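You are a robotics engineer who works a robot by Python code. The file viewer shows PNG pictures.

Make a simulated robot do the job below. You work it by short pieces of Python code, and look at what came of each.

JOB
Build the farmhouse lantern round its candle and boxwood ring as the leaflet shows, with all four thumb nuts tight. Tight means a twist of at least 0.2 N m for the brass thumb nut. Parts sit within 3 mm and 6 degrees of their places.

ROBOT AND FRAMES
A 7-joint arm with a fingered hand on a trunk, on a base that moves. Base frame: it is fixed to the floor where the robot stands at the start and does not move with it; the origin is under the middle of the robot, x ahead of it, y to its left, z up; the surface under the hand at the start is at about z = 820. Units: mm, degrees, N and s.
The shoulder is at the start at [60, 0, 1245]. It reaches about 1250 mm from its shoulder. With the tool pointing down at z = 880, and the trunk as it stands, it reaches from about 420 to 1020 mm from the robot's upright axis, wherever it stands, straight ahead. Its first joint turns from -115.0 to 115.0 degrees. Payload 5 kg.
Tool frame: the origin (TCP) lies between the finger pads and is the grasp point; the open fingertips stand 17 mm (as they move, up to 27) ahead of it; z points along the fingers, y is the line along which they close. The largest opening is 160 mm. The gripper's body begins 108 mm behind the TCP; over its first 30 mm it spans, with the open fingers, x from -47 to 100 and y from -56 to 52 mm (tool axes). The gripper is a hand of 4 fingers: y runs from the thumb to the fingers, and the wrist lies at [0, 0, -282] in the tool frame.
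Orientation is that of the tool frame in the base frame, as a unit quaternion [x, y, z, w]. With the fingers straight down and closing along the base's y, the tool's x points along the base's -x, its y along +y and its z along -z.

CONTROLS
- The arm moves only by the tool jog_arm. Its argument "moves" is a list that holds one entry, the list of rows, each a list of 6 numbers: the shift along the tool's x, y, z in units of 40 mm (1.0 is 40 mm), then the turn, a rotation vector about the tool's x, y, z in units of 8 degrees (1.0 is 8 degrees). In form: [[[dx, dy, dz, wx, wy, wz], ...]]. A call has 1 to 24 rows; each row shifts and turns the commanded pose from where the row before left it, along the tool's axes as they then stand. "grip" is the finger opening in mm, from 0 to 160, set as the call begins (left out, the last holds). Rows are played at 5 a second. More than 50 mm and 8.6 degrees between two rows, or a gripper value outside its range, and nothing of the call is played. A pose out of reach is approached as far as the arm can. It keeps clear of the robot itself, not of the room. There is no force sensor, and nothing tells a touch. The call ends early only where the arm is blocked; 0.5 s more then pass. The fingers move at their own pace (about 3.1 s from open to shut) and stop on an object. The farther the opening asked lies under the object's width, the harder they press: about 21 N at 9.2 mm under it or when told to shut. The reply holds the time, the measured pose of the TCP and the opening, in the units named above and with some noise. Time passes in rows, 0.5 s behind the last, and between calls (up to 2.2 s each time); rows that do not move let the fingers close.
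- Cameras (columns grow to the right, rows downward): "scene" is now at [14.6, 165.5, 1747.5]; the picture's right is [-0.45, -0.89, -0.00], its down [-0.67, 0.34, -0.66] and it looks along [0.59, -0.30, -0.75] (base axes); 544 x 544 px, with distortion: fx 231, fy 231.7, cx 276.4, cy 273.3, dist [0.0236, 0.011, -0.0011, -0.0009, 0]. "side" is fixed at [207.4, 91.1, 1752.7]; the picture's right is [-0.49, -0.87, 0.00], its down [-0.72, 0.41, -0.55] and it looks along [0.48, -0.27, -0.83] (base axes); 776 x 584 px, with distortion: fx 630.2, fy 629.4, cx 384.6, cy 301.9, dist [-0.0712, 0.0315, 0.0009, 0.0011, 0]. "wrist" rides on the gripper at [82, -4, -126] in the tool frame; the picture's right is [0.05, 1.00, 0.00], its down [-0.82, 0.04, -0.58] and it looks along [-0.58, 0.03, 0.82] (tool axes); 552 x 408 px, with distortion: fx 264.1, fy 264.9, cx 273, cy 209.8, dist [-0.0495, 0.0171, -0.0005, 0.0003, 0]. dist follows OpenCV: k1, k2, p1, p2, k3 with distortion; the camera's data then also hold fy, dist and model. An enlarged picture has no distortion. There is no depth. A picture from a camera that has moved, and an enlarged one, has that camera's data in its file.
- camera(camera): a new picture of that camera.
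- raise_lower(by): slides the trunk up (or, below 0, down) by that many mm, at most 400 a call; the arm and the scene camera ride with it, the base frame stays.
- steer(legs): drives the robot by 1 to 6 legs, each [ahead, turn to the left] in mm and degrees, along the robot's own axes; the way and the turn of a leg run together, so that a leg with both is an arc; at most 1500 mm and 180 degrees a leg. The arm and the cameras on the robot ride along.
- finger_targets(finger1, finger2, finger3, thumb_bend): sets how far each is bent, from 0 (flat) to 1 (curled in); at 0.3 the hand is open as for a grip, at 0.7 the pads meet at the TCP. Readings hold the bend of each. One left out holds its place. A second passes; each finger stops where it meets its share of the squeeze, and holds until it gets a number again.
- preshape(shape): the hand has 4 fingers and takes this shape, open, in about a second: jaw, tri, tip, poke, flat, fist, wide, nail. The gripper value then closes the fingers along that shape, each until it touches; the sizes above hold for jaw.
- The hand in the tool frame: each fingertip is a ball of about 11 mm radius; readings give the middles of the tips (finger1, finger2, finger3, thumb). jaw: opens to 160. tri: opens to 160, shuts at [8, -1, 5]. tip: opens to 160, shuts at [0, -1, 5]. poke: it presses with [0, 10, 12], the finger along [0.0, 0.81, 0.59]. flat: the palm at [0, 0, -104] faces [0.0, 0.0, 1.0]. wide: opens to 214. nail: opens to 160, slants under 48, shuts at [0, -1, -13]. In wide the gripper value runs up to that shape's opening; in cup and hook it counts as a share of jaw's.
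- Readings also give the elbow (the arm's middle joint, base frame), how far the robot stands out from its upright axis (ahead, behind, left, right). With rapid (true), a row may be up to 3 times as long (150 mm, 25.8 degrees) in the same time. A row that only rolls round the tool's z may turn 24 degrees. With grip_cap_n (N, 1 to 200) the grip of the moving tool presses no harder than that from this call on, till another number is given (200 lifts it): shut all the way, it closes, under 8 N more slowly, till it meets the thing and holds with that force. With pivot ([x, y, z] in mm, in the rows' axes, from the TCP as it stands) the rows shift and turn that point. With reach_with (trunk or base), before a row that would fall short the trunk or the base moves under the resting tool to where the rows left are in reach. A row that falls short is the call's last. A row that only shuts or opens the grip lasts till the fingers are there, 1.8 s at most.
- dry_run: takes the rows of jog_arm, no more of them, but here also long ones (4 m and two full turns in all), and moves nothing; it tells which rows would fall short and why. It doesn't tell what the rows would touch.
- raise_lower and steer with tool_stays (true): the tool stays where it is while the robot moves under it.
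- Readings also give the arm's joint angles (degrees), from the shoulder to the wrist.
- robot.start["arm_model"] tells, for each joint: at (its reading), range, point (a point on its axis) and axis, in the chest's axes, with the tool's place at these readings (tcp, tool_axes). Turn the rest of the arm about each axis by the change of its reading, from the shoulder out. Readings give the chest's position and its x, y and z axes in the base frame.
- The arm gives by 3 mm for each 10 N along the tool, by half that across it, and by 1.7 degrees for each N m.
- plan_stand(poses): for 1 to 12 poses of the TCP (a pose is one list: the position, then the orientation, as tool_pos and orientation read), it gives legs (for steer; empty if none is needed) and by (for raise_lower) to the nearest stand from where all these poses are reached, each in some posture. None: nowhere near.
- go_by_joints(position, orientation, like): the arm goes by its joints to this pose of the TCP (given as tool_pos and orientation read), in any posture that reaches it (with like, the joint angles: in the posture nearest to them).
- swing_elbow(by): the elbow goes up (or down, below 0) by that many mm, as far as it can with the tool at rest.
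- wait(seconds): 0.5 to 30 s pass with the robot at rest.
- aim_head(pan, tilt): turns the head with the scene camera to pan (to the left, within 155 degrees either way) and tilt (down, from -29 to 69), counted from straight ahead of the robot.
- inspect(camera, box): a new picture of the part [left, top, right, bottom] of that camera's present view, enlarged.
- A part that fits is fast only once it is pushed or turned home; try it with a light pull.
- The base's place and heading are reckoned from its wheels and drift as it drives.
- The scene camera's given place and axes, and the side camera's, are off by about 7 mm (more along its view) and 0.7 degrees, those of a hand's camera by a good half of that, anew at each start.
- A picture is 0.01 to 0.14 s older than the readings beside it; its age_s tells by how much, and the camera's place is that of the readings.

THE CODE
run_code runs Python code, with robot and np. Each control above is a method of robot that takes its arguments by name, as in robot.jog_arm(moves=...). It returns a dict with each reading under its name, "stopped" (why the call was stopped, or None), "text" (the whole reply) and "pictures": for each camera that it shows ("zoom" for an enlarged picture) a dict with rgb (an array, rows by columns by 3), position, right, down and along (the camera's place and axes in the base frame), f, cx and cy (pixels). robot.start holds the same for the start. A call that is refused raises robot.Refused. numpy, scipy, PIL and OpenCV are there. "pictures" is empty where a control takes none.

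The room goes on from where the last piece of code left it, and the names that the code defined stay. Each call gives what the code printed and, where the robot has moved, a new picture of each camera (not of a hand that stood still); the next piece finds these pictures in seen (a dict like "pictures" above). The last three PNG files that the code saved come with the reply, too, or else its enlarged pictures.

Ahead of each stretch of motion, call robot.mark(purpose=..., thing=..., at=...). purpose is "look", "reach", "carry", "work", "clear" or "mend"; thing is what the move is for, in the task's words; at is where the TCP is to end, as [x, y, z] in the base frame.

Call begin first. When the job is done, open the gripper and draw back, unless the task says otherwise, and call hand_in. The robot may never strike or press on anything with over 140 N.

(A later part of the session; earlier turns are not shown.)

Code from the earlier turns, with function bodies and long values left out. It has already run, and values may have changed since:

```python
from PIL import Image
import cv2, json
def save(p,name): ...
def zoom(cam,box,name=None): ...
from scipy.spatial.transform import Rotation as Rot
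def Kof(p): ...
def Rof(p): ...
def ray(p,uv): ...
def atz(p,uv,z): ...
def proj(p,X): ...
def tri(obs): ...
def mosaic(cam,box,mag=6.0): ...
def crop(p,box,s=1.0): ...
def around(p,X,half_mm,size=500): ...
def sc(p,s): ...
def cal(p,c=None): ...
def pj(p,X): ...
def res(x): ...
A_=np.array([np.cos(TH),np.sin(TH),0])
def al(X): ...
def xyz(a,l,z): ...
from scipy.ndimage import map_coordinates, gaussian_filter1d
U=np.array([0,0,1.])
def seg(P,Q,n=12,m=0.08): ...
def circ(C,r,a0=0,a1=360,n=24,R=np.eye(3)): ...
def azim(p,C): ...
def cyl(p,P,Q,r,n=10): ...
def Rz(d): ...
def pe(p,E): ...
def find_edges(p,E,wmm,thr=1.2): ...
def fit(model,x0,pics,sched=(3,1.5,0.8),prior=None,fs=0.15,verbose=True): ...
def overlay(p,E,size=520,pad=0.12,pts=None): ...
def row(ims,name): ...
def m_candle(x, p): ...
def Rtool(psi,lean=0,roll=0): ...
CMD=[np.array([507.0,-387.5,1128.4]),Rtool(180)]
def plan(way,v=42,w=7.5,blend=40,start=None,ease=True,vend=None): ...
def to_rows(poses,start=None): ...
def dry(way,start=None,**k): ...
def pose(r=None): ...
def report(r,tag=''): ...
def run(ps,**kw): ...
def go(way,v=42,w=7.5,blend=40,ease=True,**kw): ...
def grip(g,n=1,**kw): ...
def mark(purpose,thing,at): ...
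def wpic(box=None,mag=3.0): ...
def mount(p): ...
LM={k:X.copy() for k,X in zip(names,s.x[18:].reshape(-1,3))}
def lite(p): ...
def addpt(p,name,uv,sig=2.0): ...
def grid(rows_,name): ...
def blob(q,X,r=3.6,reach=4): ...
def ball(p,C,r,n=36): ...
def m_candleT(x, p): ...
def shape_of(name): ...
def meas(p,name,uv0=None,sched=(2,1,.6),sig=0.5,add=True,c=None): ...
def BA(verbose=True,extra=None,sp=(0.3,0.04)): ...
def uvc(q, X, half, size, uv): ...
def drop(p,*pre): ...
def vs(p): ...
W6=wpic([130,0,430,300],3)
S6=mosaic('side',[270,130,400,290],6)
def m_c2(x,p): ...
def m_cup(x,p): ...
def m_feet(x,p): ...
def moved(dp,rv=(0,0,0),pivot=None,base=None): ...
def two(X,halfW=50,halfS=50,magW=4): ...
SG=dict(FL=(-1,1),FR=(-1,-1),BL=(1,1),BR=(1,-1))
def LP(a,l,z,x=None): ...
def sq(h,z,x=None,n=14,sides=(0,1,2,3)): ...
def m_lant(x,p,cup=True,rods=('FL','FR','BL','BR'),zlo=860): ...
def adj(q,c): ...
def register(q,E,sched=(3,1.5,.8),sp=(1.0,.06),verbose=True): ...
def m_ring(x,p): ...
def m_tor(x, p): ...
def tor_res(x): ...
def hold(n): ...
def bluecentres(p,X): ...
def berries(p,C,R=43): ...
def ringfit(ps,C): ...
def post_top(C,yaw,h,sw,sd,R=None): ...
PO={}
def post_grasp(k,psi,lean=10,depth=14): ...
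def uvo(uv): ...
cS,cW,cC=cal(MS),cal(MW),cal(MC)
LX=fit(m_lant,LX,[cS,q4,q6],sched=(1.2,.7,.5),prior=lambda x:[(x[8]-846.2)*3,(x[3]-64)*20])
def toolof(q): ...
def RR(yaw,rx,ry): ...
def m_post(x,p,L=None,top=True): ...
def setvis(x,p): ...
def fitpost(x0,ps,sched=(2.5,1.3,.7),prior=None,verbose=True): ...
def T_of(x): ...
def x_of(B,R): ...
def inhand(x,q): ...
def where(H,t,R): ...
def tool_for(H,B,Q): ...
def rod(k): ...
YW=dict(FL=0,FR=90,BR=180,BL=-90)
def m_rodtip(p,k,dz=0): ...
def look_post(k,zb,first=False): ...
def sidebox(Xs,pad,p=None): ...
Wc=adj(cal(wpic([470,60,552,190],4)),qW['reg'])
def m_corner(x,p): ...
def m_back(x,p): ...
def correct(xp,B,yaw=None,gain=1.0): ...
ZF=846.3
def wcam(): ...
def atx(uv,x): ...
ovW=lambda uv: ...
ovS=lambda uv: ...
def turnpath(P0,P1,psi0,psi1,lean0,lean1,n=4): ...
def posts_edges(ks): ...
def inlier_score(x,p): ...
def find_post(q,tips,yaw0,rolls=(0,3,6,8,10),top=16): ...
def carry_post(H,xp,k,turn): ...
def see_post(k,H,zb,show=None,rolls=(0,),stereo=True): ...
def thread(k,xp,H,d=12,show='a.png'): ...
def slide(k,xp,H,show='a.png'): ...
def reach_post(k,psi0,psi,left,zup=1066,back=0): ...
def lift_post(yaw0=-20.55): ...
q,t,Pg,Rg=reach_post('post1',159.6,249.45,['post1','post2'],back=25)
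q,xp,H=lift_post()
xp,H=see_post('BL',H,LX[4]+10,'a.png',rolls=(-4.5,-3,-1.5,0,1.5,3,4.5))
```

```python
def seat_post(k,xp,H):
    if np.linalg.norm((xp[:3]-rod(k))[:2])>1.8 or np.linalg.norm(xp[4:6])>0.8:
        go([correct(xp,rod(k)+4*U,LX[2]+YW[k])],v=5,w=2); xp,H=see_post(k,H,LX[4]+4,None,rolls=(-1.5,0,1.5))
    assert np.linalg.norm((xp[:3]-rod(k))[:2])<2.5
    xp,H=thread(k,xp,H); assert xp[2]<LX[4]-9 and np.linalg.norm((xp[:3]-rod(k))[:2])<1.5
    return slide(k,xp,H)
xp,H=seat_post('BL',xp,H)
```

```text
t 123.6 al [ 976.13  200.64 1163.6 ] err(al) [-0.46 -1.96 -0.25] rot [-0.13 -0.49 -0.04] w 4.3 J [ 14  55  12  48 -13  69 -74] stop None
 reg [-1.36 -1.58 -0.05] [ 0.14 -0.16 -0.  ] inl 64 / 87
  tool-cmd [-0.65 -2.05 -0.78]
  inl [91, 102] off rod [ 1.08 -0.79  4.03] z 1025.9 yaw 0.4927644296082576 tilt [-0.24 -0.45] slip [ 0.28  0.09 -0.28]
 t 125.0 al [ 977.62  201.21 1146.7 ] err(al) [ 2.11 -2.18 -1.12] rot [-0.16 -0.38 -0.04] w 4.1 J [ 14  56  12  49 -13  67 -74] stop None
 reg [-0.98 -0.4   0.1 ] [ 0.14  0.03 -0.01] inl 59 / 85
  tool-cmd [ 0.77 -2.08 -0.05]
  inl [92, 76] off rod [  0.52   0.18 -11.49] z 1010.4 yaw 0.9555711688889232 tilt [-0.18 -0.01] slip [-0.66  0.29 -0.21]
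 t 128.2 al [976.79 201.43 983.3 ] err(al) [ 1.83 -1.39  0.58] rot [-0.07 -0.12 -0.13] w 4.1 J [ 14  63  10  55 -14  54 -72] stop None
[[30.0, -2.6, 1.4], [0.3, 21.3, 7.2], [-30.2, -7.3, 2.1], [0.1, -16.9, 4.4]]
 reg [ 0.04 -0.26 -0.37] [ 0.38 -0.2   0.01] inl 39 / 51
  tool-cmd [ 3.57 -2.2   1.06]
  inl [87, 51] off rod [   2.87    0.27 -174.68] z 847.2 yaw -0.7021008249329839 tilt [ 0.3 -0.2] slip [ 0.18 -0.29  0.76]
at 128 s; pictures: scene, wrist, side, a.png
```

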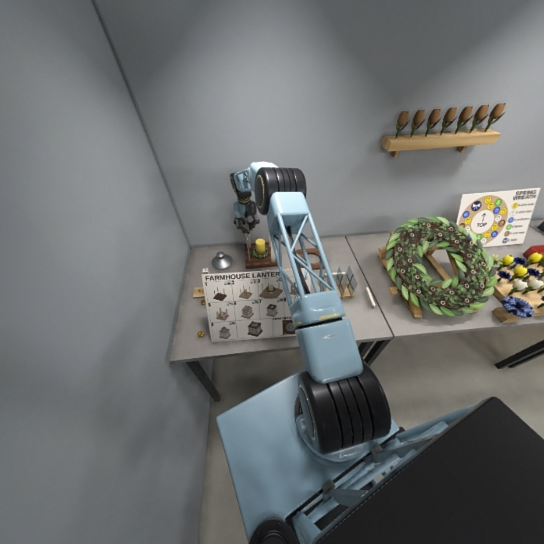

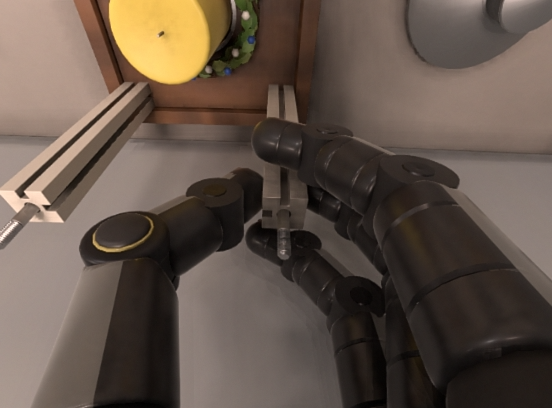

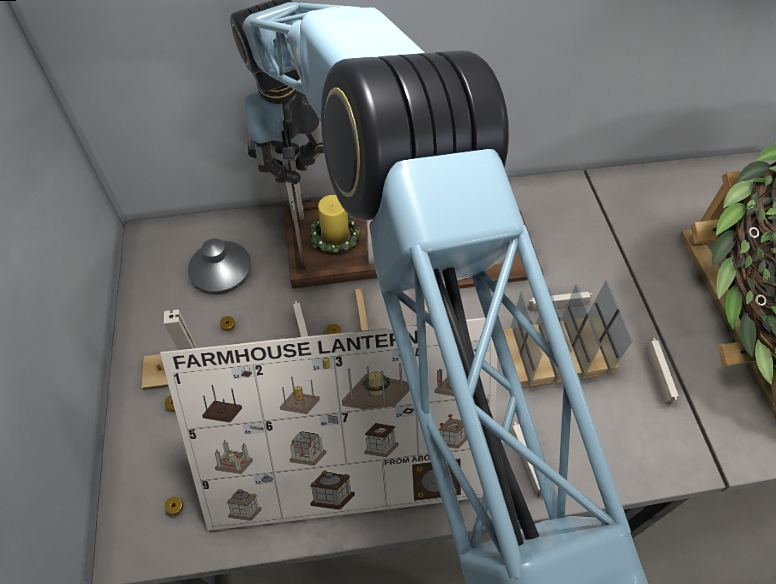

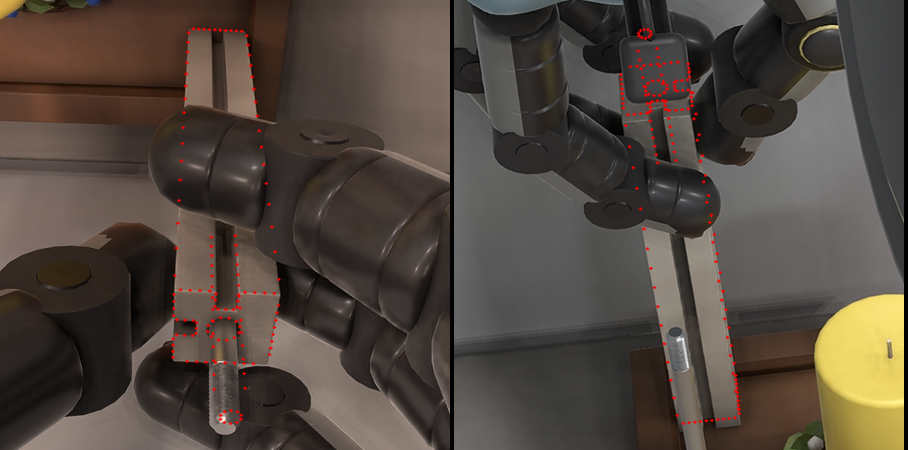

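```python
q,t,Pg,Rg=reach_post('post2',159.6,249.45,['post2'],back=25)
def side_lantern(rods=('FL',),zlo=860,show='b.png',posts=()):
    global LX
    qS=cal(mosaic('side',[275,130,405,295],6))
    def m(x,p):
        X=np.r_[x,LX[3:]]; E=[sq(X[6],X[5],X),sq(X[7],X[5],X)]
        for k in SG:
            T=LP(SG[k][0]*64,SG[k][1]*64,X[4],X); E+=[cyl(p,np.r_[T[:2],zlo if k in rods else 1000],T-2*U,3,12 if k in rods else 5),circ(T,2,n=8)]
        return np.vstack(E)
    x=fit(m,LX[:3],[qS],sched=(4,2,1,.5)); print('base moved',al(np.r_[x[:2]-LX[:2],0])[:2],round(x[2]-LX[2],2),'now',al(np.r_[x[:2],0])[:2],x[2].round(2)); LX[:3]=x
    if show: row([overlay(qS,m(x,qS),600,0.02)],show)
    return qS
qS=side_lantern()
```

```text
t 131.5 al [ 977.21  200.63 1060.7 ] err(al) [ 2.24 -2.19  1.54] rot [-0.07 -0.12 -0.13] w 44.1 J [ 14  59  11  53 -13  60 -72] stop None
 t 135.4 al [690.51 396.39 967.2 ] err(al) [ 0.82 -0.48 -3.  ] rot [-0.13 -0.25 -0.34] w 44.1 J [  18   50   34   95  -28   39 -132] stop None
 reg [ 1.24  0.62 -2.33] [ 0.01 -0.    0.  ] inl 50 / 50
tool-want [ 3.28 -1.04 -4.4 ]
  side found 147 / 198 inl 122 med 0.08
base moved [-0.04 -0.03] 0.05 now [913.21 141.06] -20.34
at 135 s; pictures: scene, wrist, side, b.png
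```

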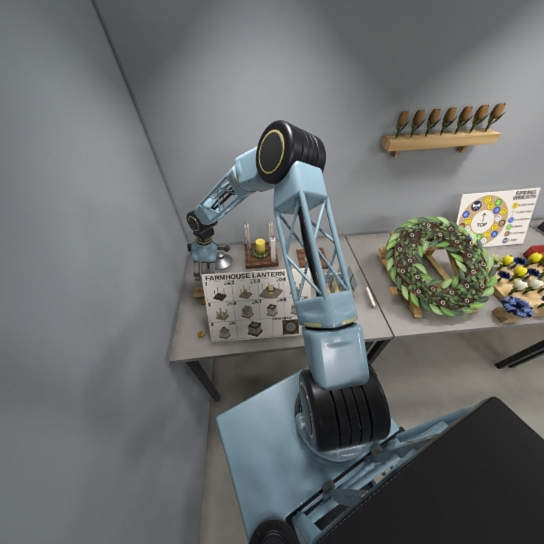

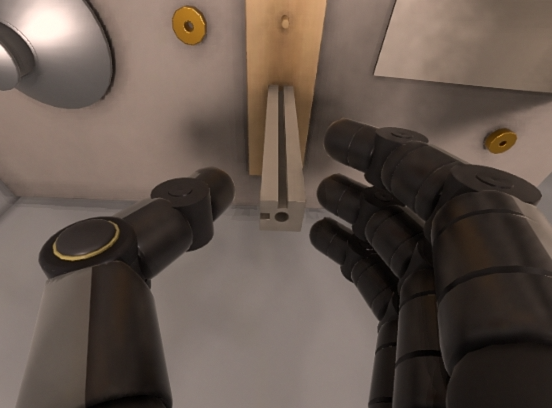

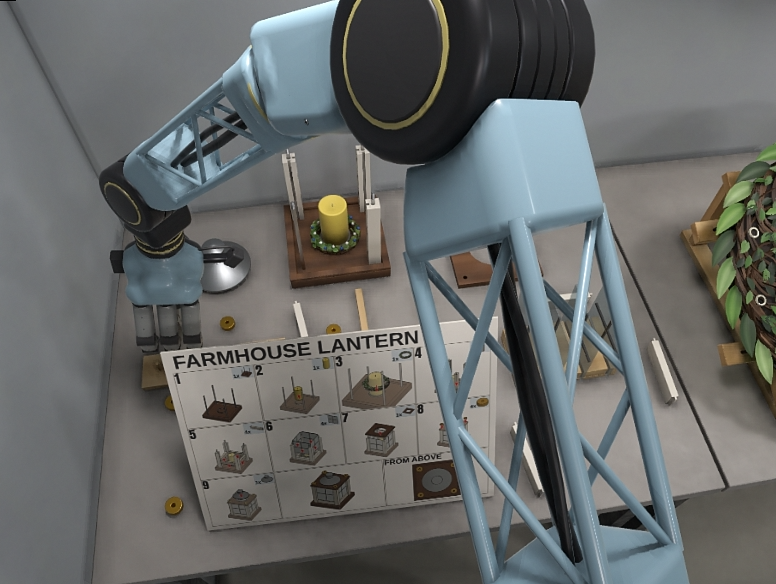

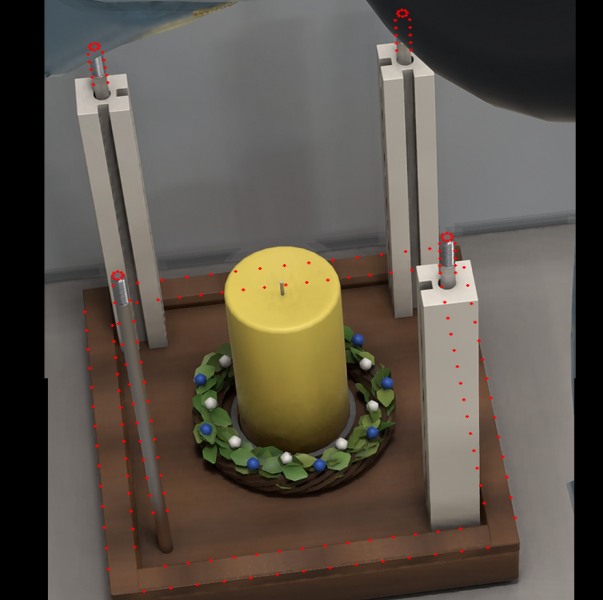

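```python
W13=wpic([0,0,552,200],4)
mark('carry','corner post',LP(-64,64,987))
q,xp,H=lift_post()
D=Rot.from_euler('x',-3.6,degrees=True).as_matrix(); C=np.array([0,1,5.])
H2=(C+D@(H[0]-C),D@H[1]); print(H2[0])
t,R=toolof(q); carry_post(H2,where(H2,t,R),'FL',0)
xp,H=see_post('FL',H2,LX[4]+10,'a.png',rolls=(-4.5,-3,-1.5,0,1.5,3,4.5))
```

```text
t 137.1 al [690.77 396.27 967.5 ] err(al) [ 1.07 -0.59 -2.7 ] rot [-0.2  -0.34 -0.34] w 12.9 J [  18   50   34   95  -28   39 -132] stop None
   tips [[30.6, 9.8, 6.7], [0.3, 19.0, 6.9], [-29.7, 11.0, 5.9], [-0.7, -24.3, 4.4]] bend [0.7, 0.65, 0.7, 0.65]
 t 138.0 al [690.42 396.35 967.3 ] err(al) [ 0.72 -0.51 -2.9 ] rot [-0.19  0.05 -0.06] w 9.6 J [  18   50   35   95  -28   39 -132] stop None
   tips [[29.5, -2.2, 1.9], [0.6, 22.7, 7.5], [-29.4, 0.6, 1.5], [-0.2, -18.1, 4.0]] bend [0.75, 0.64, 0.74, 0.66]
 t 140.5 al [ 690.87  395.45 1175.6 ] err(al) [ 1.17 -1.41 -1.6 ] rot [-0.2  -0.35 -0.25] w 4.3 J [  23   38   43   90  -20   57 -136] stop None
[[30.1, -3.8, 2.5], [0.4, 21.7, 7.8], [-29.2, -2.3, 1.4], [0.3, -16.7, 3.2]]
inl 103 bottom [ 698.84  398.29 1040.6 ] yaw -22.46 tilt [ 0.36 -5.48]
[ 20.84  -7.04 134.07]
[ 20.84   1.08 134.32]
 t 142.9 al [ 854.58  200.58 1165.5 ] err(al) [ 1.25 -2.06 -2.22] rot [ 0.13 -0.13 -0.4 ] w 2.4 J [  33   49   41   69  -22   70 -157] stop None
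 reg [0.84 0.31 0.42] [0.01 0.01 0.02] inl 70 / 83
  tool-cmd [ 2.04 -1.04 -1.76]
  inl [97, 81] off rod [ 9.78 -0.58  8.1 ] z 1030.0 yaw -0.7876571733038418 tilt [ 0.27 -3.32] slip [ 7.39  0.09 -0.14]
at 143 s; pictures: scene, wrist, side, a.png
```

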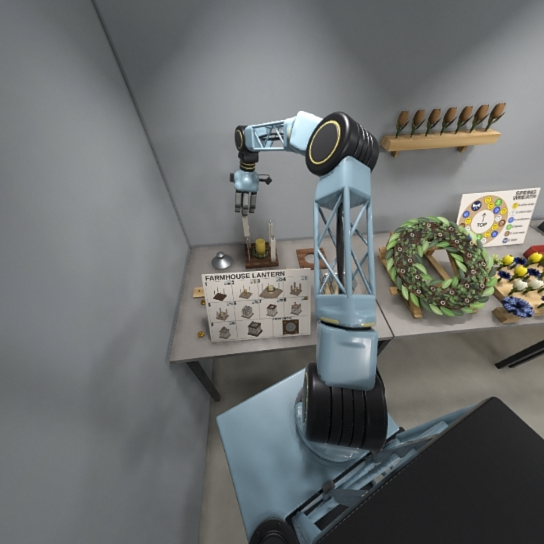

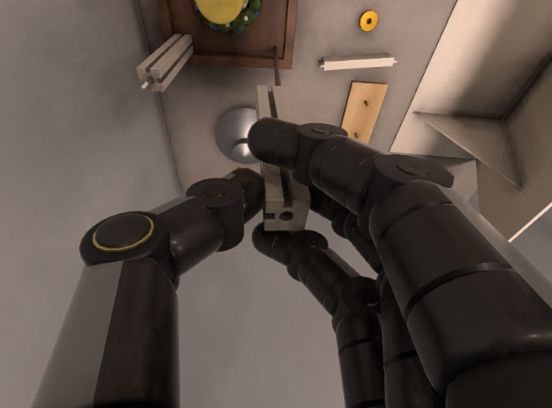

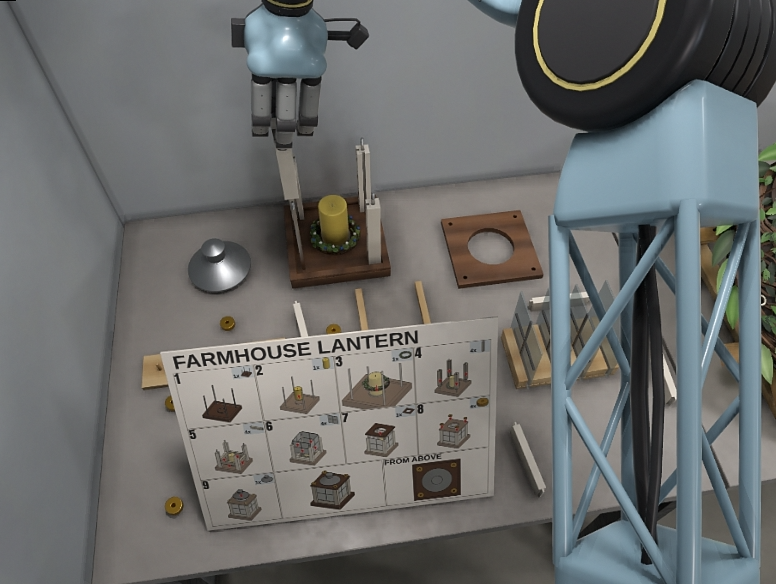

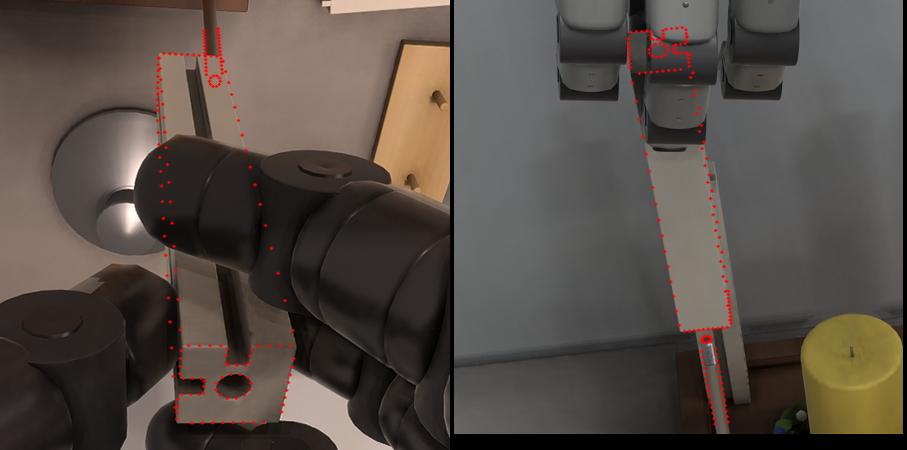

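```python
W14=wpic([130,0,440,150],4)
xp,H=seat_post('FL',xp,H)
```

```text
t 144.2 al [ 852.9   202.72 1161.2 ] err(al) [ 1.37 -1.2  -2.48] rot [-0.27 -0.   -0.4 ] w 2.8 J [  32   51   41   65  -21   75 -157] stop None
 reg [-0.91 -0.86  0.47] [ 0.06 -0.12  0.03] inl 67 / 86
  tool-cmd [ 0.99 -0.22 -1.2 ]
  inl [96, 69] off rod [-1.79  0.49  4.41] z 1026.3 yaw 0.18672276493202844 tilt [-0.27  0.51] slip [-0.91  0.29 -0.25]
 t 145.6 al [ 855.52  202.33 1145.9 ] err(al) [ 2.19 -1.1  -1.37] rot [-0.27 -0.   -0.4 ] w 2.8 J [  32   52   41   66  -22   74 -158] stop None
 reg [ 0.63  0.61 -0.4 ] [-0.    0.07  0.01] inl 69 / 85
  tool-cmd [ 2.08 -0.04 -1.16]
  inl [94, 67] off rod [  0.32  -0.11 -11.83] z 1010.1 yaw 0.2290871119373321 tilt [-0.35  0.88] slip [-0.45 -0.23  0.11]
 t 148.7 al [851.88 201.47 982.1 ] err(al) [ 0.99 -1.22 -0.46] rot [-0.06 -0.18 -0.02] w 3.0 J [  32   60   37   72  -25   59 -157] stop None
[[30.1, -5.4, 2.0], [0.2, 21.2, 8.2], [-30.2, -2.7, 2.4], [0.1, -18.1, 3.9]]
 reg [ 0.78  0.58 -0.03] [-0.01  0.1   0.02] inl 47 / 54
  tool-cmd [ 1.52 -0.61 -0.64]
  inl [101, 45] off rod [  -0.04   -0.46 -175.34] z 846.5 yaw 0.0020884976827915125 tilt [ 0.2  -0.04] slip [0.27 0.11 0.77]
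at 149 s; pictures: scene, wrist, side, a.png
```

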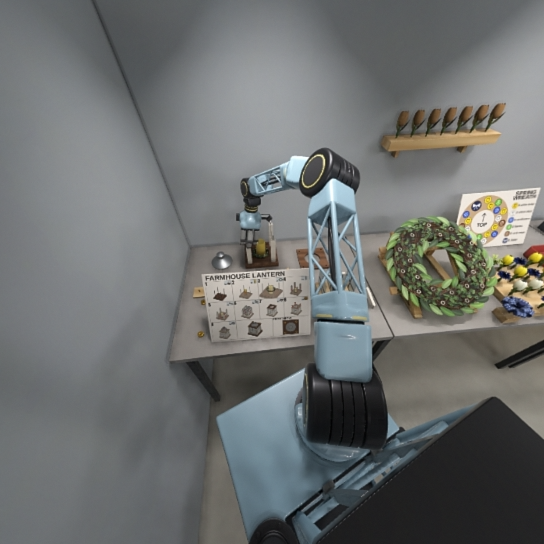

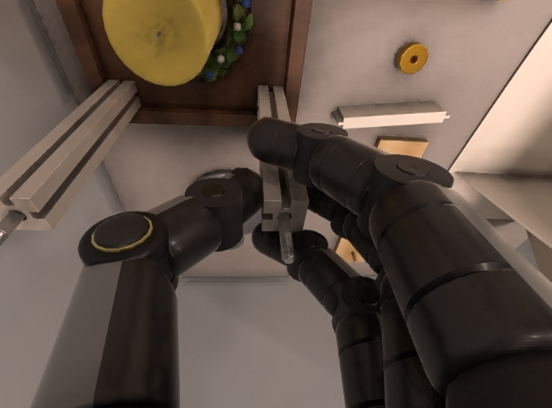

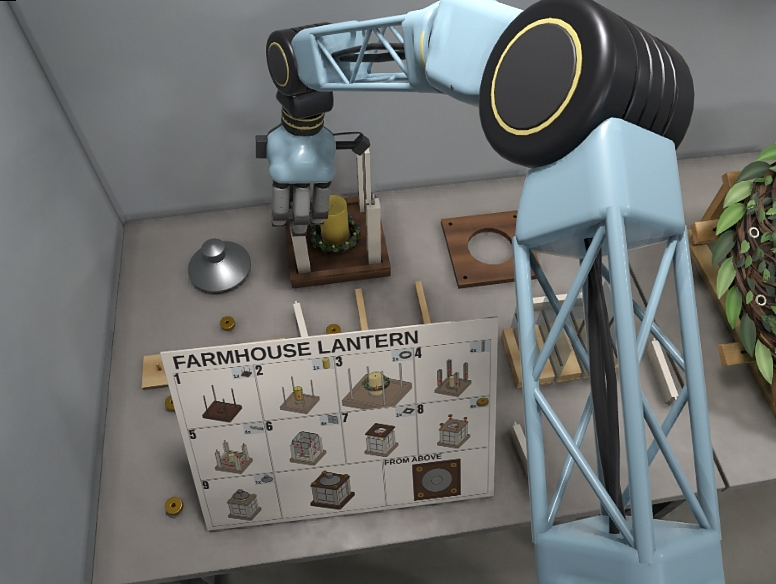

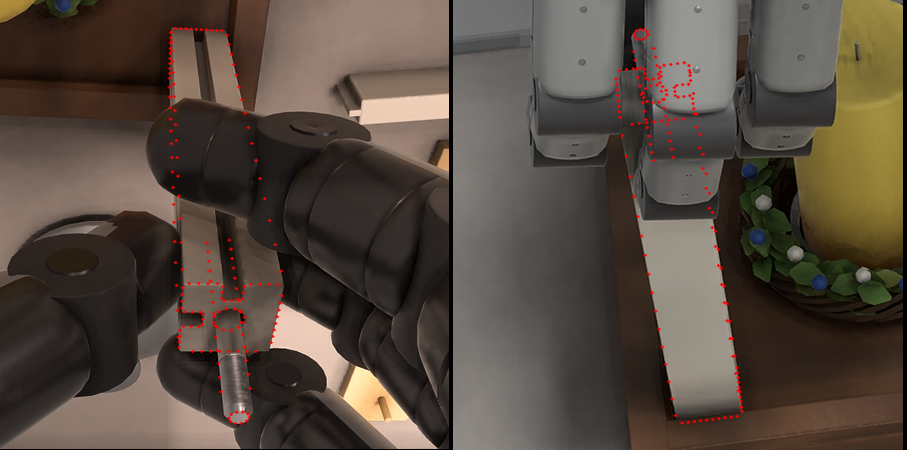

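```python
W15=wpic([300,20,480,160],5)
def box_edges(C,R,hs,vis,ns=(12,4,4),skip=()):
    """edges next to a visible face; vis[(axis,sign)]"""
    E=[]
    for ax in range(3):
        b,c=[i for i in range(3) if i!=ax]
        for sb in(-1,1):
            for s_ in(-1,1):
                if (vis[(b,sb)] or vis[(c,s_)]) and (ax,sb,s_) not in skip:
                    o=np.zeros(3); o[b]=sb*hs[b]; o[c]=s_*hs[c]; d=np.zeros(3); d[ax]=hs[ax]; E.append(seg(C+R@(o-d),C+R@(o+d),ns[ax],.12))
    return np.vstack(E)
def boxvis(p,C,R,hs,mg=3): v=R.T@(p['position']-C); return {(i,s_):bool(s_*v[i]>hs[i]+mg) for i in range(3) for s_ in(-1,1)}
RD=np.array([52.3,6.0,12.0,57.0,1.5]) # half body length, half width, half height, half total length, half tongue
def m_rail(x,p):
    d=x[6:] if len(x)>6 else RD; R=RR(*x[3:6]); C=np.array(x[:3]); vis=p['_rv']; P=lambda a,b,c:C+R@np.array([a,b,c]); E=[]
    for s_ in(-1,1):
        E.append(seg(P(-d[0],s_*d[1],d[2]),P(d[0],s_*d[1],d[2]),16,.04))
        if vis[(1,s_)]:
            E.append(seg(P(-d[0],s_*d[1],-d[2]),P(d[0],s_*d[1],-d[2]),12,.04))
        for e in(-1,1):
            E+=[seg(P(e*d[0],s_*d[4],d[2]),P(e*d[0],s_*d[1],d[2]),3,.2),seg(P(e*d[0],s_*d[4],d[2]),P(e*d[3],s_*d[4],d[2]),3,.2)]
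            if vis[(1,s_)] or vis[(0,e)]: E.append(seg(P(e*d[0],s_*d[1],-d[2]),P(e*d[0],s_*d[1],d[2]),5,.15))
            if vis[(0,e)]: E.append(seg(P(e*d[3],s_*d[4],-d[2]),P(e*d[3],s_*d[4],d[2]),5,.15))
    for e in(-1,1): E.append(seg(P(e*d[3],-d[4],d[2]),P(e*d[3],d[4],d[2]),3,.25))
    return np.vstack(E)
def railvis(x,ps):
    for p in ps: p['_rv']=boxvis(p,np.array(x[:3]),RR(*x[3:6]),[57,6,12],8)
ZT=822.3
RA={}; ims=[]
for k,u1,u2 in [('rail1',(817.5,580),(868,701)),('rail2',(1065,432),(1105,541)),('rail3',(841,361),(952,351))]:
    a,b=atz(cS,np.array(u1)/.3,ZT+24),atz(cS,np.array(u2)/.3,ZT+24); d=a-b; print(k,al((a+b)/2),np.linalg.norm(d))
    x0=np.r_[((a+b)/2)[:2],ZT+12,np.degrees(np.arctan2(d[1],d[0])),0,0,RD]; railvis(x0,[cS])
    x=fit(m_rail,x0,[cS],sched=(2.5,1.3,.7),prior=lambda x:[(x[2]-x[8]-ZT)*10,x[4]*10,x[5]*10]); print(al(x[:3]),x[3],x[6:]); RA[k]=x; ims.append(overlay(cS,m_rail(x,cS),420))
row(ims,'a.png')
```

```text
rail1 [ 450.25 -103.12  846.3 ] 109.67141329754337
  side found 98 / 99 inl 95 med 0.02
[ 450.11 -101.46  835.82] -13.814829083161282 [51.53  5.86 13.52 56.42  1.37]
rail2 [ 559.75 -363.61  846.3 ] 112.68166104947602
  side found 98 / 99 inl 90 med 0.03
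[ 560.43 -361.87  835.95] -24.426605073345524 [51.55  5.71 13.65 56.37  1.36]
rail3 [ 723.32 -235.29  846.3 ] 112.67155704502194
  side found 80 / 99 inl 73 med 0.12
[ 720.43 -234.36  835.58] 67.47088874762271 [51.42  5.84 13.28 56.48 -0.01]
at 149 s; pictures: a.png
```

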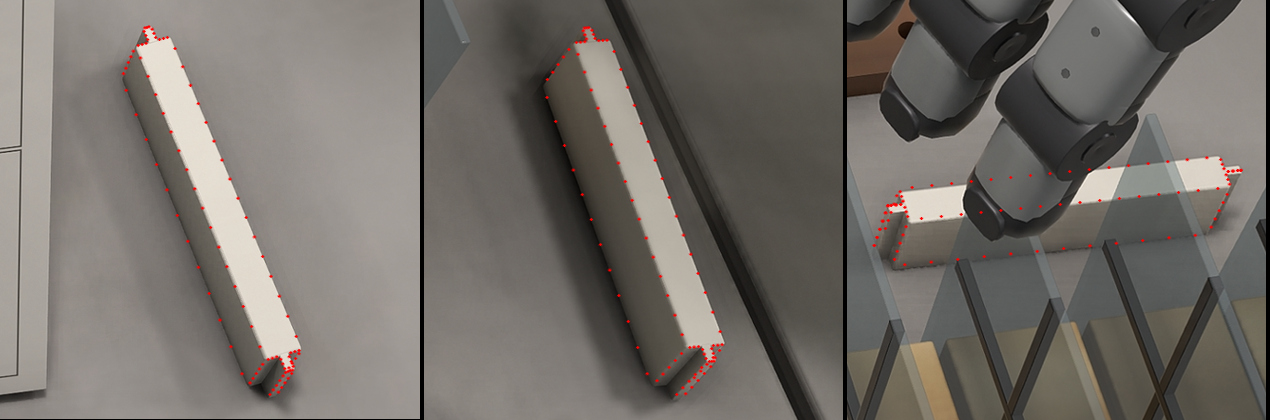

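```python
def ridge(p,zs,a0,ls):
    out=[]
    for l in ls:
        u=pj(p,np.array([xyz(a0,l,z) for z in zs])); out.append(map_coordinates(p['rgb'].mean(2),[u[:,1],u[:,0]],order=1).mean())
    return np.array(out)
ls=np.arange(535,580,1.)
for nm,p,zs in (('side',cS,np.arange(860,1080,3.)),('wrist',Wc,np.arange(850,900,1.)),('scene',cC,np.arange(860,1080,3.))):
    g=ridge(p,zs,1042,ls); print(nm,al(p['position']),'darkest l at a=1042:',ls[g.argmin()],np.round(g[::2]-g.min()).astype(int))
q15=register(cal(W15),lambda p:m_lant(LX,p,cup=False,rods=())); q14=register(cal(W14),lambda p:m_lant(LX,p,cup=False,rods=('FL',)))
a=atz(cS,np.array((431,367))/.3,ZT+27); print(al(a))
RD=np.array([51.5,5.85,13.55,56.45,1.4])
x0=np.r_[(a-56*A_)[:2],ZT+13.55,-21,0,0]; ps=[q15,q14]; railvis(x0,ps+[cS])
x=fit(m_rail,x0,ps,sched=(6,4,2.5,1.3,.7),prior=lambda x:[(x[2]-13.55-ZT)*.3,x[4]*10,x[5]*10]); print(al(x[:3]),x[3]); RA['rail4']=x
row([overlay(p,m_rail(x,p),420) for p in ps+[cS]],'a.png')
```

```text
side [ 159.49  158.05 1754.84] darkest l at a=1042: 559.0 [29 29 29 29 28 28 28 28 28 27 23 11  0 11 26 32 32 33 32 30 28 25 23]
wrist [ 753.85   64.46 1274.65] darkest l at a=1042: 559.0 [24 24 23 23 23 23 23 21 19 14  9  4  0  3  5  8 13 18 21 23 26 26 26]
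scene [ -44.96  154.79 1744.63] darkest l at a=1042: 559.0 [31 31 31 31 31 28 23 19 19 20 18  6  0 14 19 26 30 33 35 36 36 37 37]
 reg [ 0.34  0.03 -0.05] [ 0. -0. -0.] inl 5 / 5
 reg [0.97 0.35 0.31] [0.   0.02 0.02] inl 59 / 70
[775.07 222.78 849.3 ]
  wrist found 49 / 99 inl 33 med 0.23
  wrist found 37 / 99 inl 14 med 0.43
[725.92 220.11 842.75] -22.060088469259302
at 149 s; pictures: a.png
```

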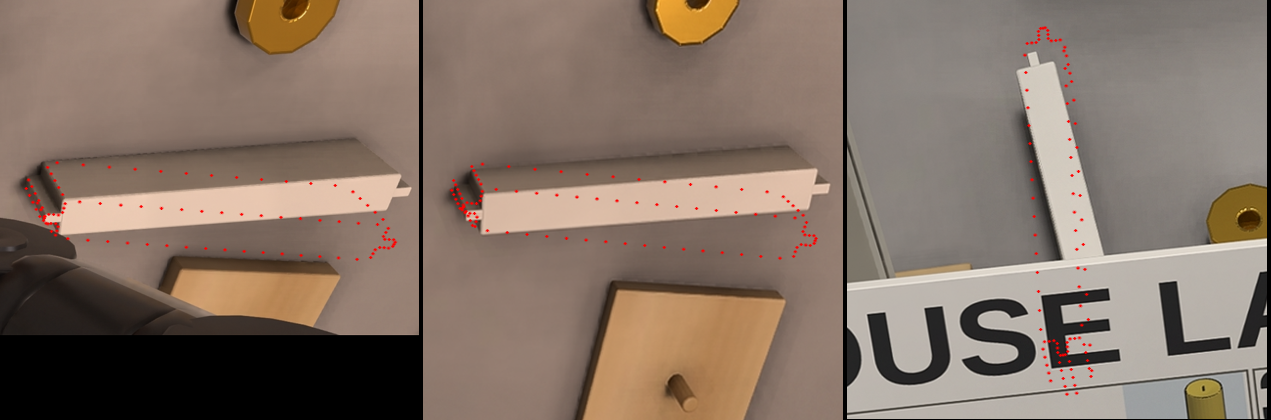

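```python
x0=np.r_[(a-56*(Rz(-13)[:,0]))[:2],ZT+13.55,-13,0,0]; ps=[q15,q14]; railvis(x0,ps+[cS])
x=fit(m_rail,x0,ps,sched=(4,2.5,1.3,.7),prior=lambda x:[(x[2]-13.55-ZT)*3,x[4]*10,x[5]*10]); print(al(x[:3]),x[3]); RA['rail4']=x
row([overlay(p,m_rail(x,p),300) for p in ps+[cS]],'a.png')
for nm,uv,x_ in [('f1 DIP b.75',(325,131),40),('f1 PIP b.75',(411,163),41),('f1 DIP b.69',(362,131),40),('f1 PIP b.69',(459,170),41),('f1 DIP w44',(402,135),40),('f1 PIP w44',(500,178),41),('f1 DIP w78',(437,139),40),('f1 PIP w78',(531,187),41),
   ('th DIP b.66',(208,191),11.5),('th PIP b.66',(121,232),14),('th DIP w44',(178,189),11.5),('th PIP w44',(86,237),14),('th DIP w78',(146,188),11.5),('th PIP w78',(53,247),14),('th DIP 160',(87,187),11.5),('th PIP 160',(66,245),14)]:
    print(nm,atx(uv,x_))
# side view of the hand from the earlier candle picture, with a tool-frame grid (x=0 plane)
q6=register(cal(W6),lambda p:m_lant(LX,p),verbose=False); t6,R6=toolof(q6); s6=cal(S6); im=s6['rgb'].copy()
for y in range(-80,81,20):
    u=pj(s6,np.array([t6+R6@[0,y,z] for z in (-170,20)])).astype(int); cv2.line(im,tuple(map(int,u[0])),tuple(map(int,u[1])),(255,0,0),1); cv2.putText(im,str(y),tuple(map(int,u[1])),0,.45,(255,255,0),1)
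for z in range(-160,21,20):
    u=pj(s6,np.array([t6+R6@[0,y,z] for y in (-80,80)])).astype(int); cv2.line(im,tuple(map(int,u[0])),tuple(map(int,u[1])),(255,0,0),1); cv2.putText(im,str(z),tuple(map(int,u[0])),0,.45,(255,255,0),1)
Image.fromarray(im[:680]).save('b.png')
```

```text
wrist found 98 / 99 inl 74 med 0.15
  wrist found 95 / 99 inl 82 med 0.1
[722.73 216.25 832.92] -13.19660148491151
f1 DIP b.75 [ 40.    18.98 -11.9 ]
f1 PIP b.75 [ 41.    41.96 -42.44]
f1 DIP b.69 [40.   35.39 -9.19]
f1 PIP b.69 [ 41.    56.19 -45.88]
f1 DIP w44 [ 40.    52.05 -11.46]
f1 PIP w44 [ 41.    66.82 -50.12]
f1 DIP w78 [ 40.    66.19 -13.97]
f1 PIP w78 [ 41.    72.71 -55.06]
th DIP b.66 [ 11.5  -31.02 -16.71]
th PIP b.66 [ 14.   -54.41 -50.36]
th DIP w44 [ 11.5  -44.97 -16.02]
th PIP w44 [ 14.   -64.89 -53.7 ]
th DIP w78 [ 11.5  -59.68 -16.26]
th PIP w78 [ 14.   -72.58 -59.12]
th DIP 160 [ 11.5  -86.55 -17.42]
th PIP 160 [ 14.   -69.06 -57.95]
at 149 s; pictures: a.png, b.png
```

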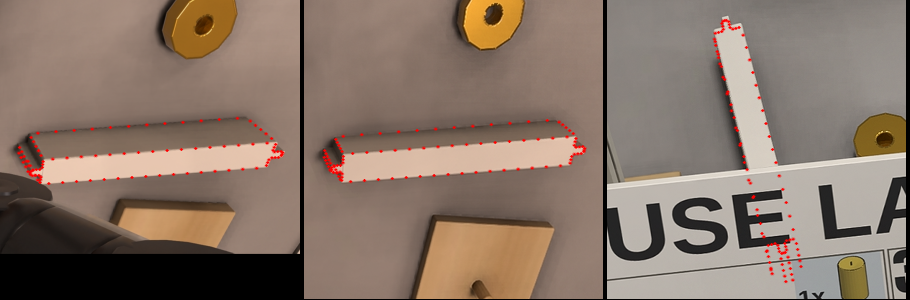

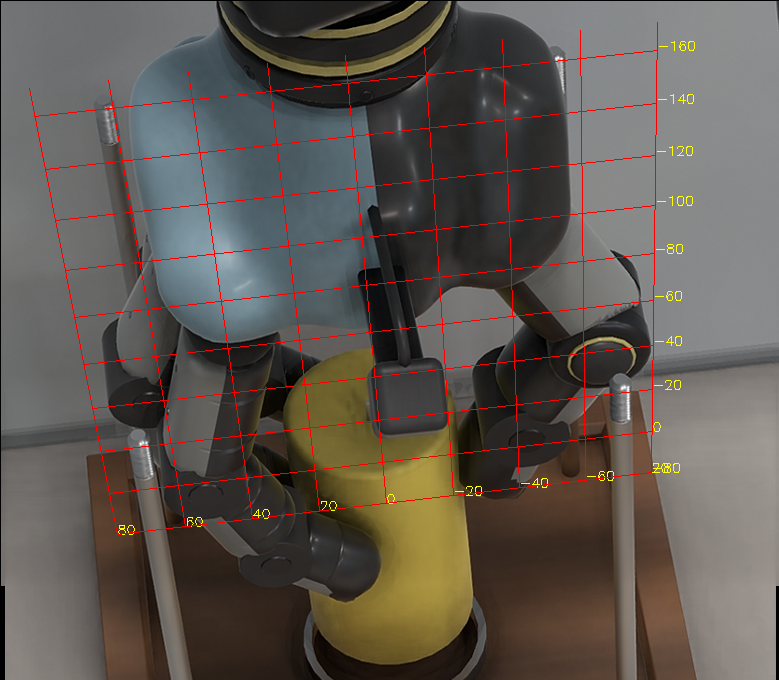

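```python
PD=np.array([57.0,1.5,61.0]) # half width, half thickness, half height
def m_pane(x,p):
    d=x[6:9] if len(x)>6 else PD; C=np.array(x[:3]); R=RR(*x[3:6]); P=lambda a,b,c:C+R@np.array([a,b,c]); E=[]; vis=p['_pv']
    for s_ in(-1,1):
        E.append(seg(P(-d[0],s_*d[1],d[2]),P(d[0],s_*d[1],d[2]),14,.04))
        for e in(-1,1):
            if vis[(0,e)] or vis[(1,s_)]: E.append(seg(P(e*d[0],s_*d[1],-d[2]),P(e*d[0],s_*d[1],d[2]),14,.04))
        if vis[(1,s_)]: E.append(seg(P(-d[0],s_*d[1],-d[2]),P(d[0],s_*d[1],-d[2]),10,.04))
    return np.vstack(E)
def panevis(x,ps):
    for p in ps: p['_pv']=boxvis(p,np.array(x[:3]),RR(*x[3:6]),PD,6)
S16=cal(mosaic('side',[490,265,690,410],6)) if False else cS
ends={'pane1':(((826,348),(597,362)),((853,455),(690,185))),'pane2':(None,None),'pane4':(((977,329),(377,275)),((1025,437),(425,52)))}
qMW=register(cW,lambda p:m_lant(LX,p))
for k in ('pane1','pane4'):
    for e in ends[k]: X,er=tri([(cS,np.array(e[0])/.3),(qMW,np.array(e[1])/.35)]); print(k,al(X),er)
save(crop(cS,[2600,1050,3800,1850],.9),'a.png')
X,er=tri([(q14,pj(q14,xyz(690,277.5,832)))]*1+[(cS,pj(cS,xyz(690,277.5,832)))])
im=around(q14,xyz(690,277.5,850),45,450)
for z in (832,842,852,862,872): u=pj(im,np.r_[PO['post4'][:2],z]); cv2.circle(im['rgb'],(int(u[0]),int(u[1])),2,(255,0,0),-1)
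save(im,'b.png')
for n,uv in [('easel foot near',(1183,443)),('easel far',(1113,243)),('easel edge',(1245,480))]: print(n,al(atz(cS,np.array(uv)/.3,835)))
for n,a_,b_ in [('leaf',(1170,290),(1003,330))]: pass
for z in (900,1000,1100): print('wreath left edge if z=',z,al(atz(cS,np.array((1170,290))/.3,z)),al(atz(cS,np.array((1200,410))/.3,z)))
```

```text
reg [ 0.28 -0.25  0.33] [-0.06 -0.04 -0.02] inl 261 / 278
pane1 [ 678.54 -132.11  947.22] [0.5, 0.5]
pane1 [ 569.17 -129.03  942.78] [3.1, 3.1]
pane4 [ 680.11 -272.39  945.47] [0.5, 0.5]
pane4 [ 566.94 -274.66  944.91] [0.5, 0.5]
easel foot near [ 593.76 -480.74  835.  ]
easel far [ 838.84 -514.92  835.  ]
easel edge [ 547.83 -520.62  835.  ]
wreath left edge if z= 900 [ 726.45 -498.2   900.  ] [ 593.25 -465.87  900.  ]
wreath left edge if z= 1000 [ 660.12 -421.43 1000.  ] [ 542.5  -392.88 1000.  ]
wreath left edge if z= 1100 [ 593.8  -344.66 1100.  ] [ 491.76 -319.9  1100.  ]
at 149 s; pictures: a.png, b.png
```

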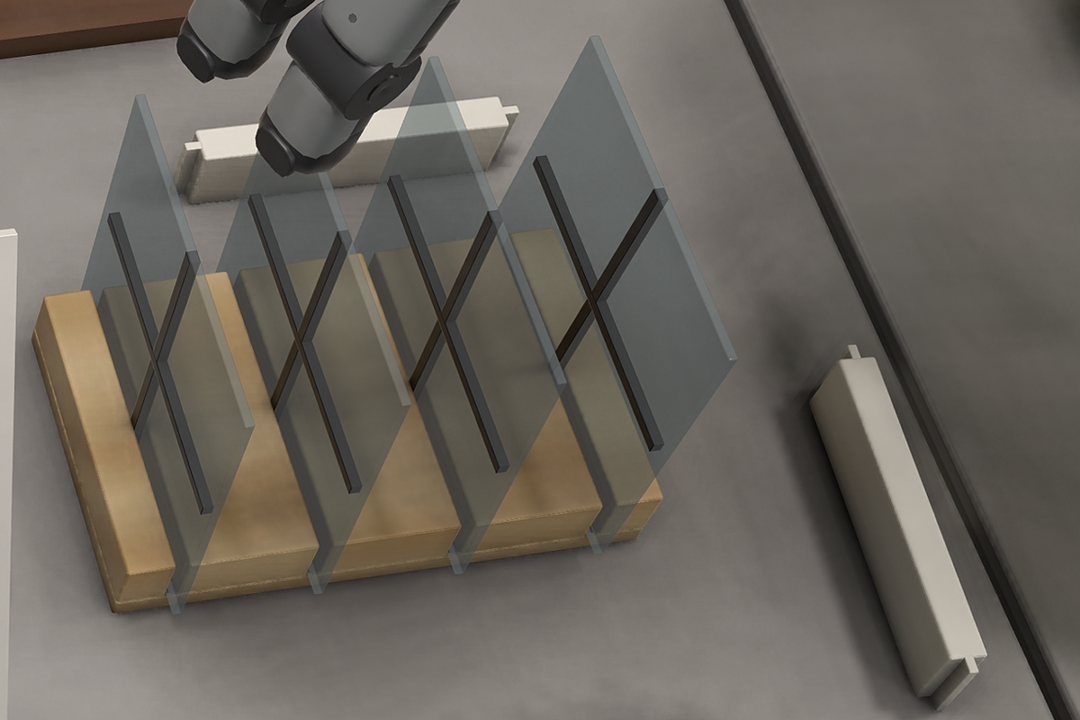

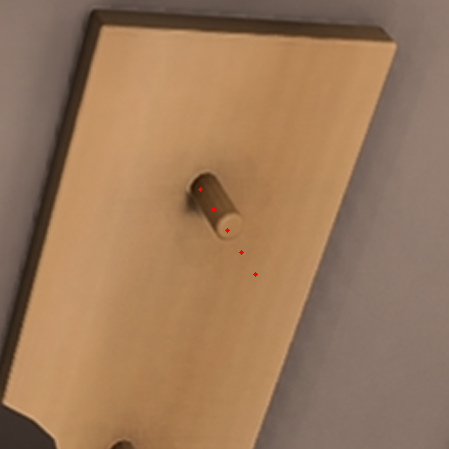

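```python
for a_,b_ in [((1247,240),(1041,246)),((1172,298),(986,290)),((1181,357),(998,352)),((1195,218),(988,250))]:
    X,e=tri([(cS,np.array(a_)/.3),(cC,np.array(b_)/.7)]); print('wreath',al(X),e)
PN={}; ims=[]
for i,l in enumerate((-131.3,-178.7,-226,-273.5)):
    x0=np.r_[xyz(623.3,l,885.5),-20.5,0,0,57,1.5,60]; ps=[cS,qMW]; panevis(x0,ps)
    def mp(x,p):
        d=x[6:9]; C=np.array(x[:3]); R=RR(*x[3:6]); P=lambda a,b,c:C+R@np.array([a,b,c]); E=[]
        for s_ in(-1,1):
            E.append(seg(P(-d[0],s_*d[1],d[2]),P(d[0],s_*d[1],d[2]),14,.04))
            for e in(-1,1):
                if p['_pv'][(0,e)] or p['_pv'][(1,s_)]: E.append(seg(P(e*d[0],s_*d[1],-d[2]+(2 if e<0 else 35)),P(e*d[0],s_*d[1],d[2]),14,.04))
        return np.vstack(E)
    x=fit(mp,x0,ps,sched=(2.5,1.3,.7),prior=lambda x:[(x[8]-60)*10,(x[7]-1.5)*3],verbose=False); PN['pane%d'%(i+1)]=x; print(i+1,al(x[:3]),x[3],al(np.r_[x[4:6],0])[:2],x[6:],'top',x[2]+x[8]); ims.append(overlay(cS,mp(x,cS),300))
row(ims,'a.png')
# hand as spheres (tool frame)
def digit(tipy,thumb):
    if thumb: T=[(-17,3.5,-31,-16.7,-54.4,-50.4),(-34,3.6,-45,-16,-65,-53.7),(-51.6,3.6,-59.7,-16.3,-72.6,-59),(-92,4.6,-86.5,-17.4,-69,-58)]; M=(-36,-108); rr=(11,11,14,14)
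    else: T=[(-2.7,2,19,-12,42,-42.4),(14,5.5,35.4,-9.2,56.2,-46),(33,6.5,52,-11.5,66.8,-50),(49,6,66.2,-14,72.7,-55),(90,7,90,-19,72,-56)]; M=(38,-106); rr=(11,11,12,12)
    T=np.array(T); k=abs(T[:,0]) if thumb else T[:,0]; v=[np.interp(abs(tipy) if thumb else tipy,k,T[:,j]) for j in range(6)]
    J=np.array([[tipy,v[1]],v[2:4],v[4:6],M]); S=[]
    for i in range(3):
        for f in np.linspace(0,1,6): S.append(np.r_[J[i]+(J[i+1]-J[i])*f,rr[i]+(rr[i+1]-rr[i])*f])
    return np.array(S)
def hand(w,f13=None):
    S=[]
    for x_ in(30,0,-30): S+=[(x_,y,z,r) for y,z,r in digit(11+w/2 if (x_==0 or f13 is None) else f13,False)]
    S+=[(0,y,z,r+(2 if z<-35 else 0)) for y,z,r in digit(-12-w/2,True)]
    S+=[(x_,y,z,16) for x_ in(-33,-16,0,16,33) for y in(-40,-20,0,20,38) for z in(-120,-140,-158)]
    S+=[(x_,-4,z,14) for x_,z in((86,-128),(72,-130),(56,-134))]+[(-50,y,z,14) for y in(-8,8) for z in(-145,-160,-175)]+[(0,0,z,40) for z in(-190,-215)]+[(0,0,-282,58)]
    return np.array(S,float)
def world(S,t,R): return t+S[:,:3]@R.T,S[:,3]
def d_box(P,r,C,R,hs): v=np.abs((P-C)@R)-hs; return (np.linalg.norm(np.maximum(v,0),axis=1)+np.minimum(v.max(1),0)-r).min()
def d_cyl(P,r,T,rad,h): v=np.c_[np.linalg.norm(P[:,:2]-T[:2],axis=1)-rad,np.abs(P[:,2]-(T[2]-h/2))-h/2]; return (np.linalg.norm(np.maximum(v,0),axis=1)+np.minimum(v.max(1),0)-r).min()
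def clear(t,R,w,f13=None,panes=True,lim=12):
    P,r=world(hand(w,f13),t,R); RT=Rz(-20.5); D={}
    D['backwall']=((xyz(1042,559,0)-P)@RT[:,0]-r).min(); D['leftwall']=((xyz(1042,559,0)-P)@RT[:,1]-r).min(); D['table']=(P[:,2]-r).min()-ZT
    b,tp_=(LM['leafBL']+LM['leafBR'])/2,(LM['leafTL']+LM['leafTR'])/2; e1=LM['leafBL']-LM['leafBR']; e1/=np.linalg.norm(e1); e2=tp_-b; L=np.linalg.norm(e2); e2/=L
    D['leaflet']=d_box(P,r,(b+tp_)/2,np.c_[e1,e2,np.cross(e1,e2)],[210,L/2+1,3])
    D['candle']=d_cyl(P,r,LP(0,0,933.6),25,87)
    for k in SG: D['post'+k]=d_box(P,r,np.r_[rod(k)[:2],921],Rz(LX[2]),[11,11,75]); D['rod'+k]=d_cyl(P,r,rod(k),3,30)
    if panes:
        for k,x in PN.items(): D[k]=d_box(P,r,x[:3],RR(*x[3:6]),[57,2.5,60])
    D['rack']=d_box(P,r,xyz(623.3,-202,ZT+15),RT,[52,88,15])
    return {k:round(float(v),1) for k,v in D.items() if v<lim}
def Rt(psi,roll=0,lean=0): return Rtool(psi,lean,roll)
print('wrist dir for roll +10 at psi 159.6 (a,l):',al(-Rt(159.6,10)[:,2]))
```

```text
wreath [ 683.88 -489.81 1026.9 ] [0.4, 0.4]
wreath [ 659.27 -429.29  989.13] [1.3, 1.3]
wreath [ 664.89 -491.73  874.11] [1.4, 1.4]
wreath [ 750.4  -490.23  969.88] [10.9, 10.9]
1 [ 623.65 -132.35  884.29] -20.687100378038465 [-0.55 -0.7 ] [57.66  1.46 60.  ] top 944.2876575192755
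2 [ 622.6  -179.15  888.96] -20.612370679278428 [-1.23 -0.05] [56.4  1.4 60. ] top 948.9560149418752
3 [ 625.04 -225.62  888.44] -20.707489814804028 [-1.14  0.01] [58.5 -0.  60. ] top 948.4366787928906
4 [ 623.42 -272.79  888.5 ] -20.48770988388289 [ 0.22 -0.34] [57.16  1.37 60.  ] top 948.5012941241553
wrist dir for roll +10 at psi 159.6 (a,l): [-0.    0.17  0.98]
at 149 s; pictures: a.png
```

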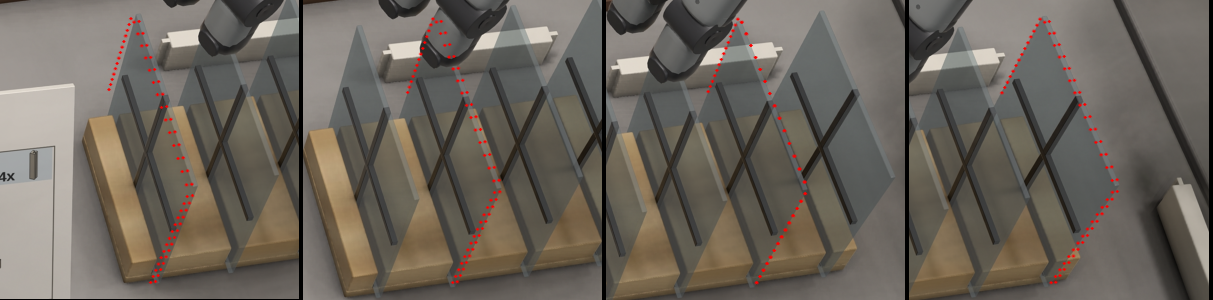

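```python
for i,l in enumerate((-131.6,-178.7,-225.7,-272.8)): PN['pane%d'%(i+1)]=np.r_[xyz(623.2,l,888.5),-20.55,0,0]
def rail_grasp(k,psi,roll,off=0,h=19):
    x=RA[k]; R=Rt(psi,roll); B=np.r_[x[:2],ZT+h]+off*Rtool(psi)[:,0]
    return B-R@[0,-.5,5],R
for k,psi,roll,off in [('rail4',166.8,-6,0),('rail2',155.6,-6,0),('rail1',166.2,-16,0),('rail1',166.2,-20,0),('rail1',166.2,-24,0),('rail3',69.4,0,-15),('rail3',69.4,5,-15),('rail3',69.4,9,-15)]:
    t,R=rail_grasp(k,psi,roll,off); print(k,roll,clear(t,R,26),'| lifted',[min(clear(t+dz*U,R,26,lim=99).values()) for dz in (20,50,100,150,200)])
SIDE=dict(F=(-64,0,90),B=(64,0,90),L=(0,64,0),R=(0,-64,0))
for sd,psi,roll in [('R',159.6,-6),('L',159.6,-6),('L',159.6,5),('L',-20.4,-6),('F',69.6,-6),('F',69.6,3),('B',69.6,-8),('B',69.6,-12),('B',69.6,-16)]:
    R=Rt(psi,roll)
    for zb in range(960,900,-2):
        t=LP(*SIDE[sd][:2],zb)-R@[0,-.5,5]; c=clear(t,R,22,lim=3)
        if any(k!='backwall' for k in c): break
    print(sd,psi,roll,'ball z',zb+2,'fall',zb+2-19-ZF,c,clear(t,R,22,lim=30).get('backwall'),clear(t,R,9,lim=30).get('backwall'))
```

```text
rail4 -6 {'table': 6.9} | lifted [26.9, 56.9, 63.2, 70.8, 93.1]
Traceback (most recent call last):
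  File "code69", line 7, in <module>
    t,R=rail_grasp(k,psi,roll,off); print(k,roll,clear(t,R,26),'| lifted',[min(clear(t+dz*U,R,26,lim=99).values()) for dz in (20,50,100,150,200)])
                                                                           ~~~^^^^^^^^^^^^^^^^^^^^^^^^^^^^^^^^^^^^
ValueError: min() iterable argument is empty
at 149 s; pictures: none, as the robot has not moved
```

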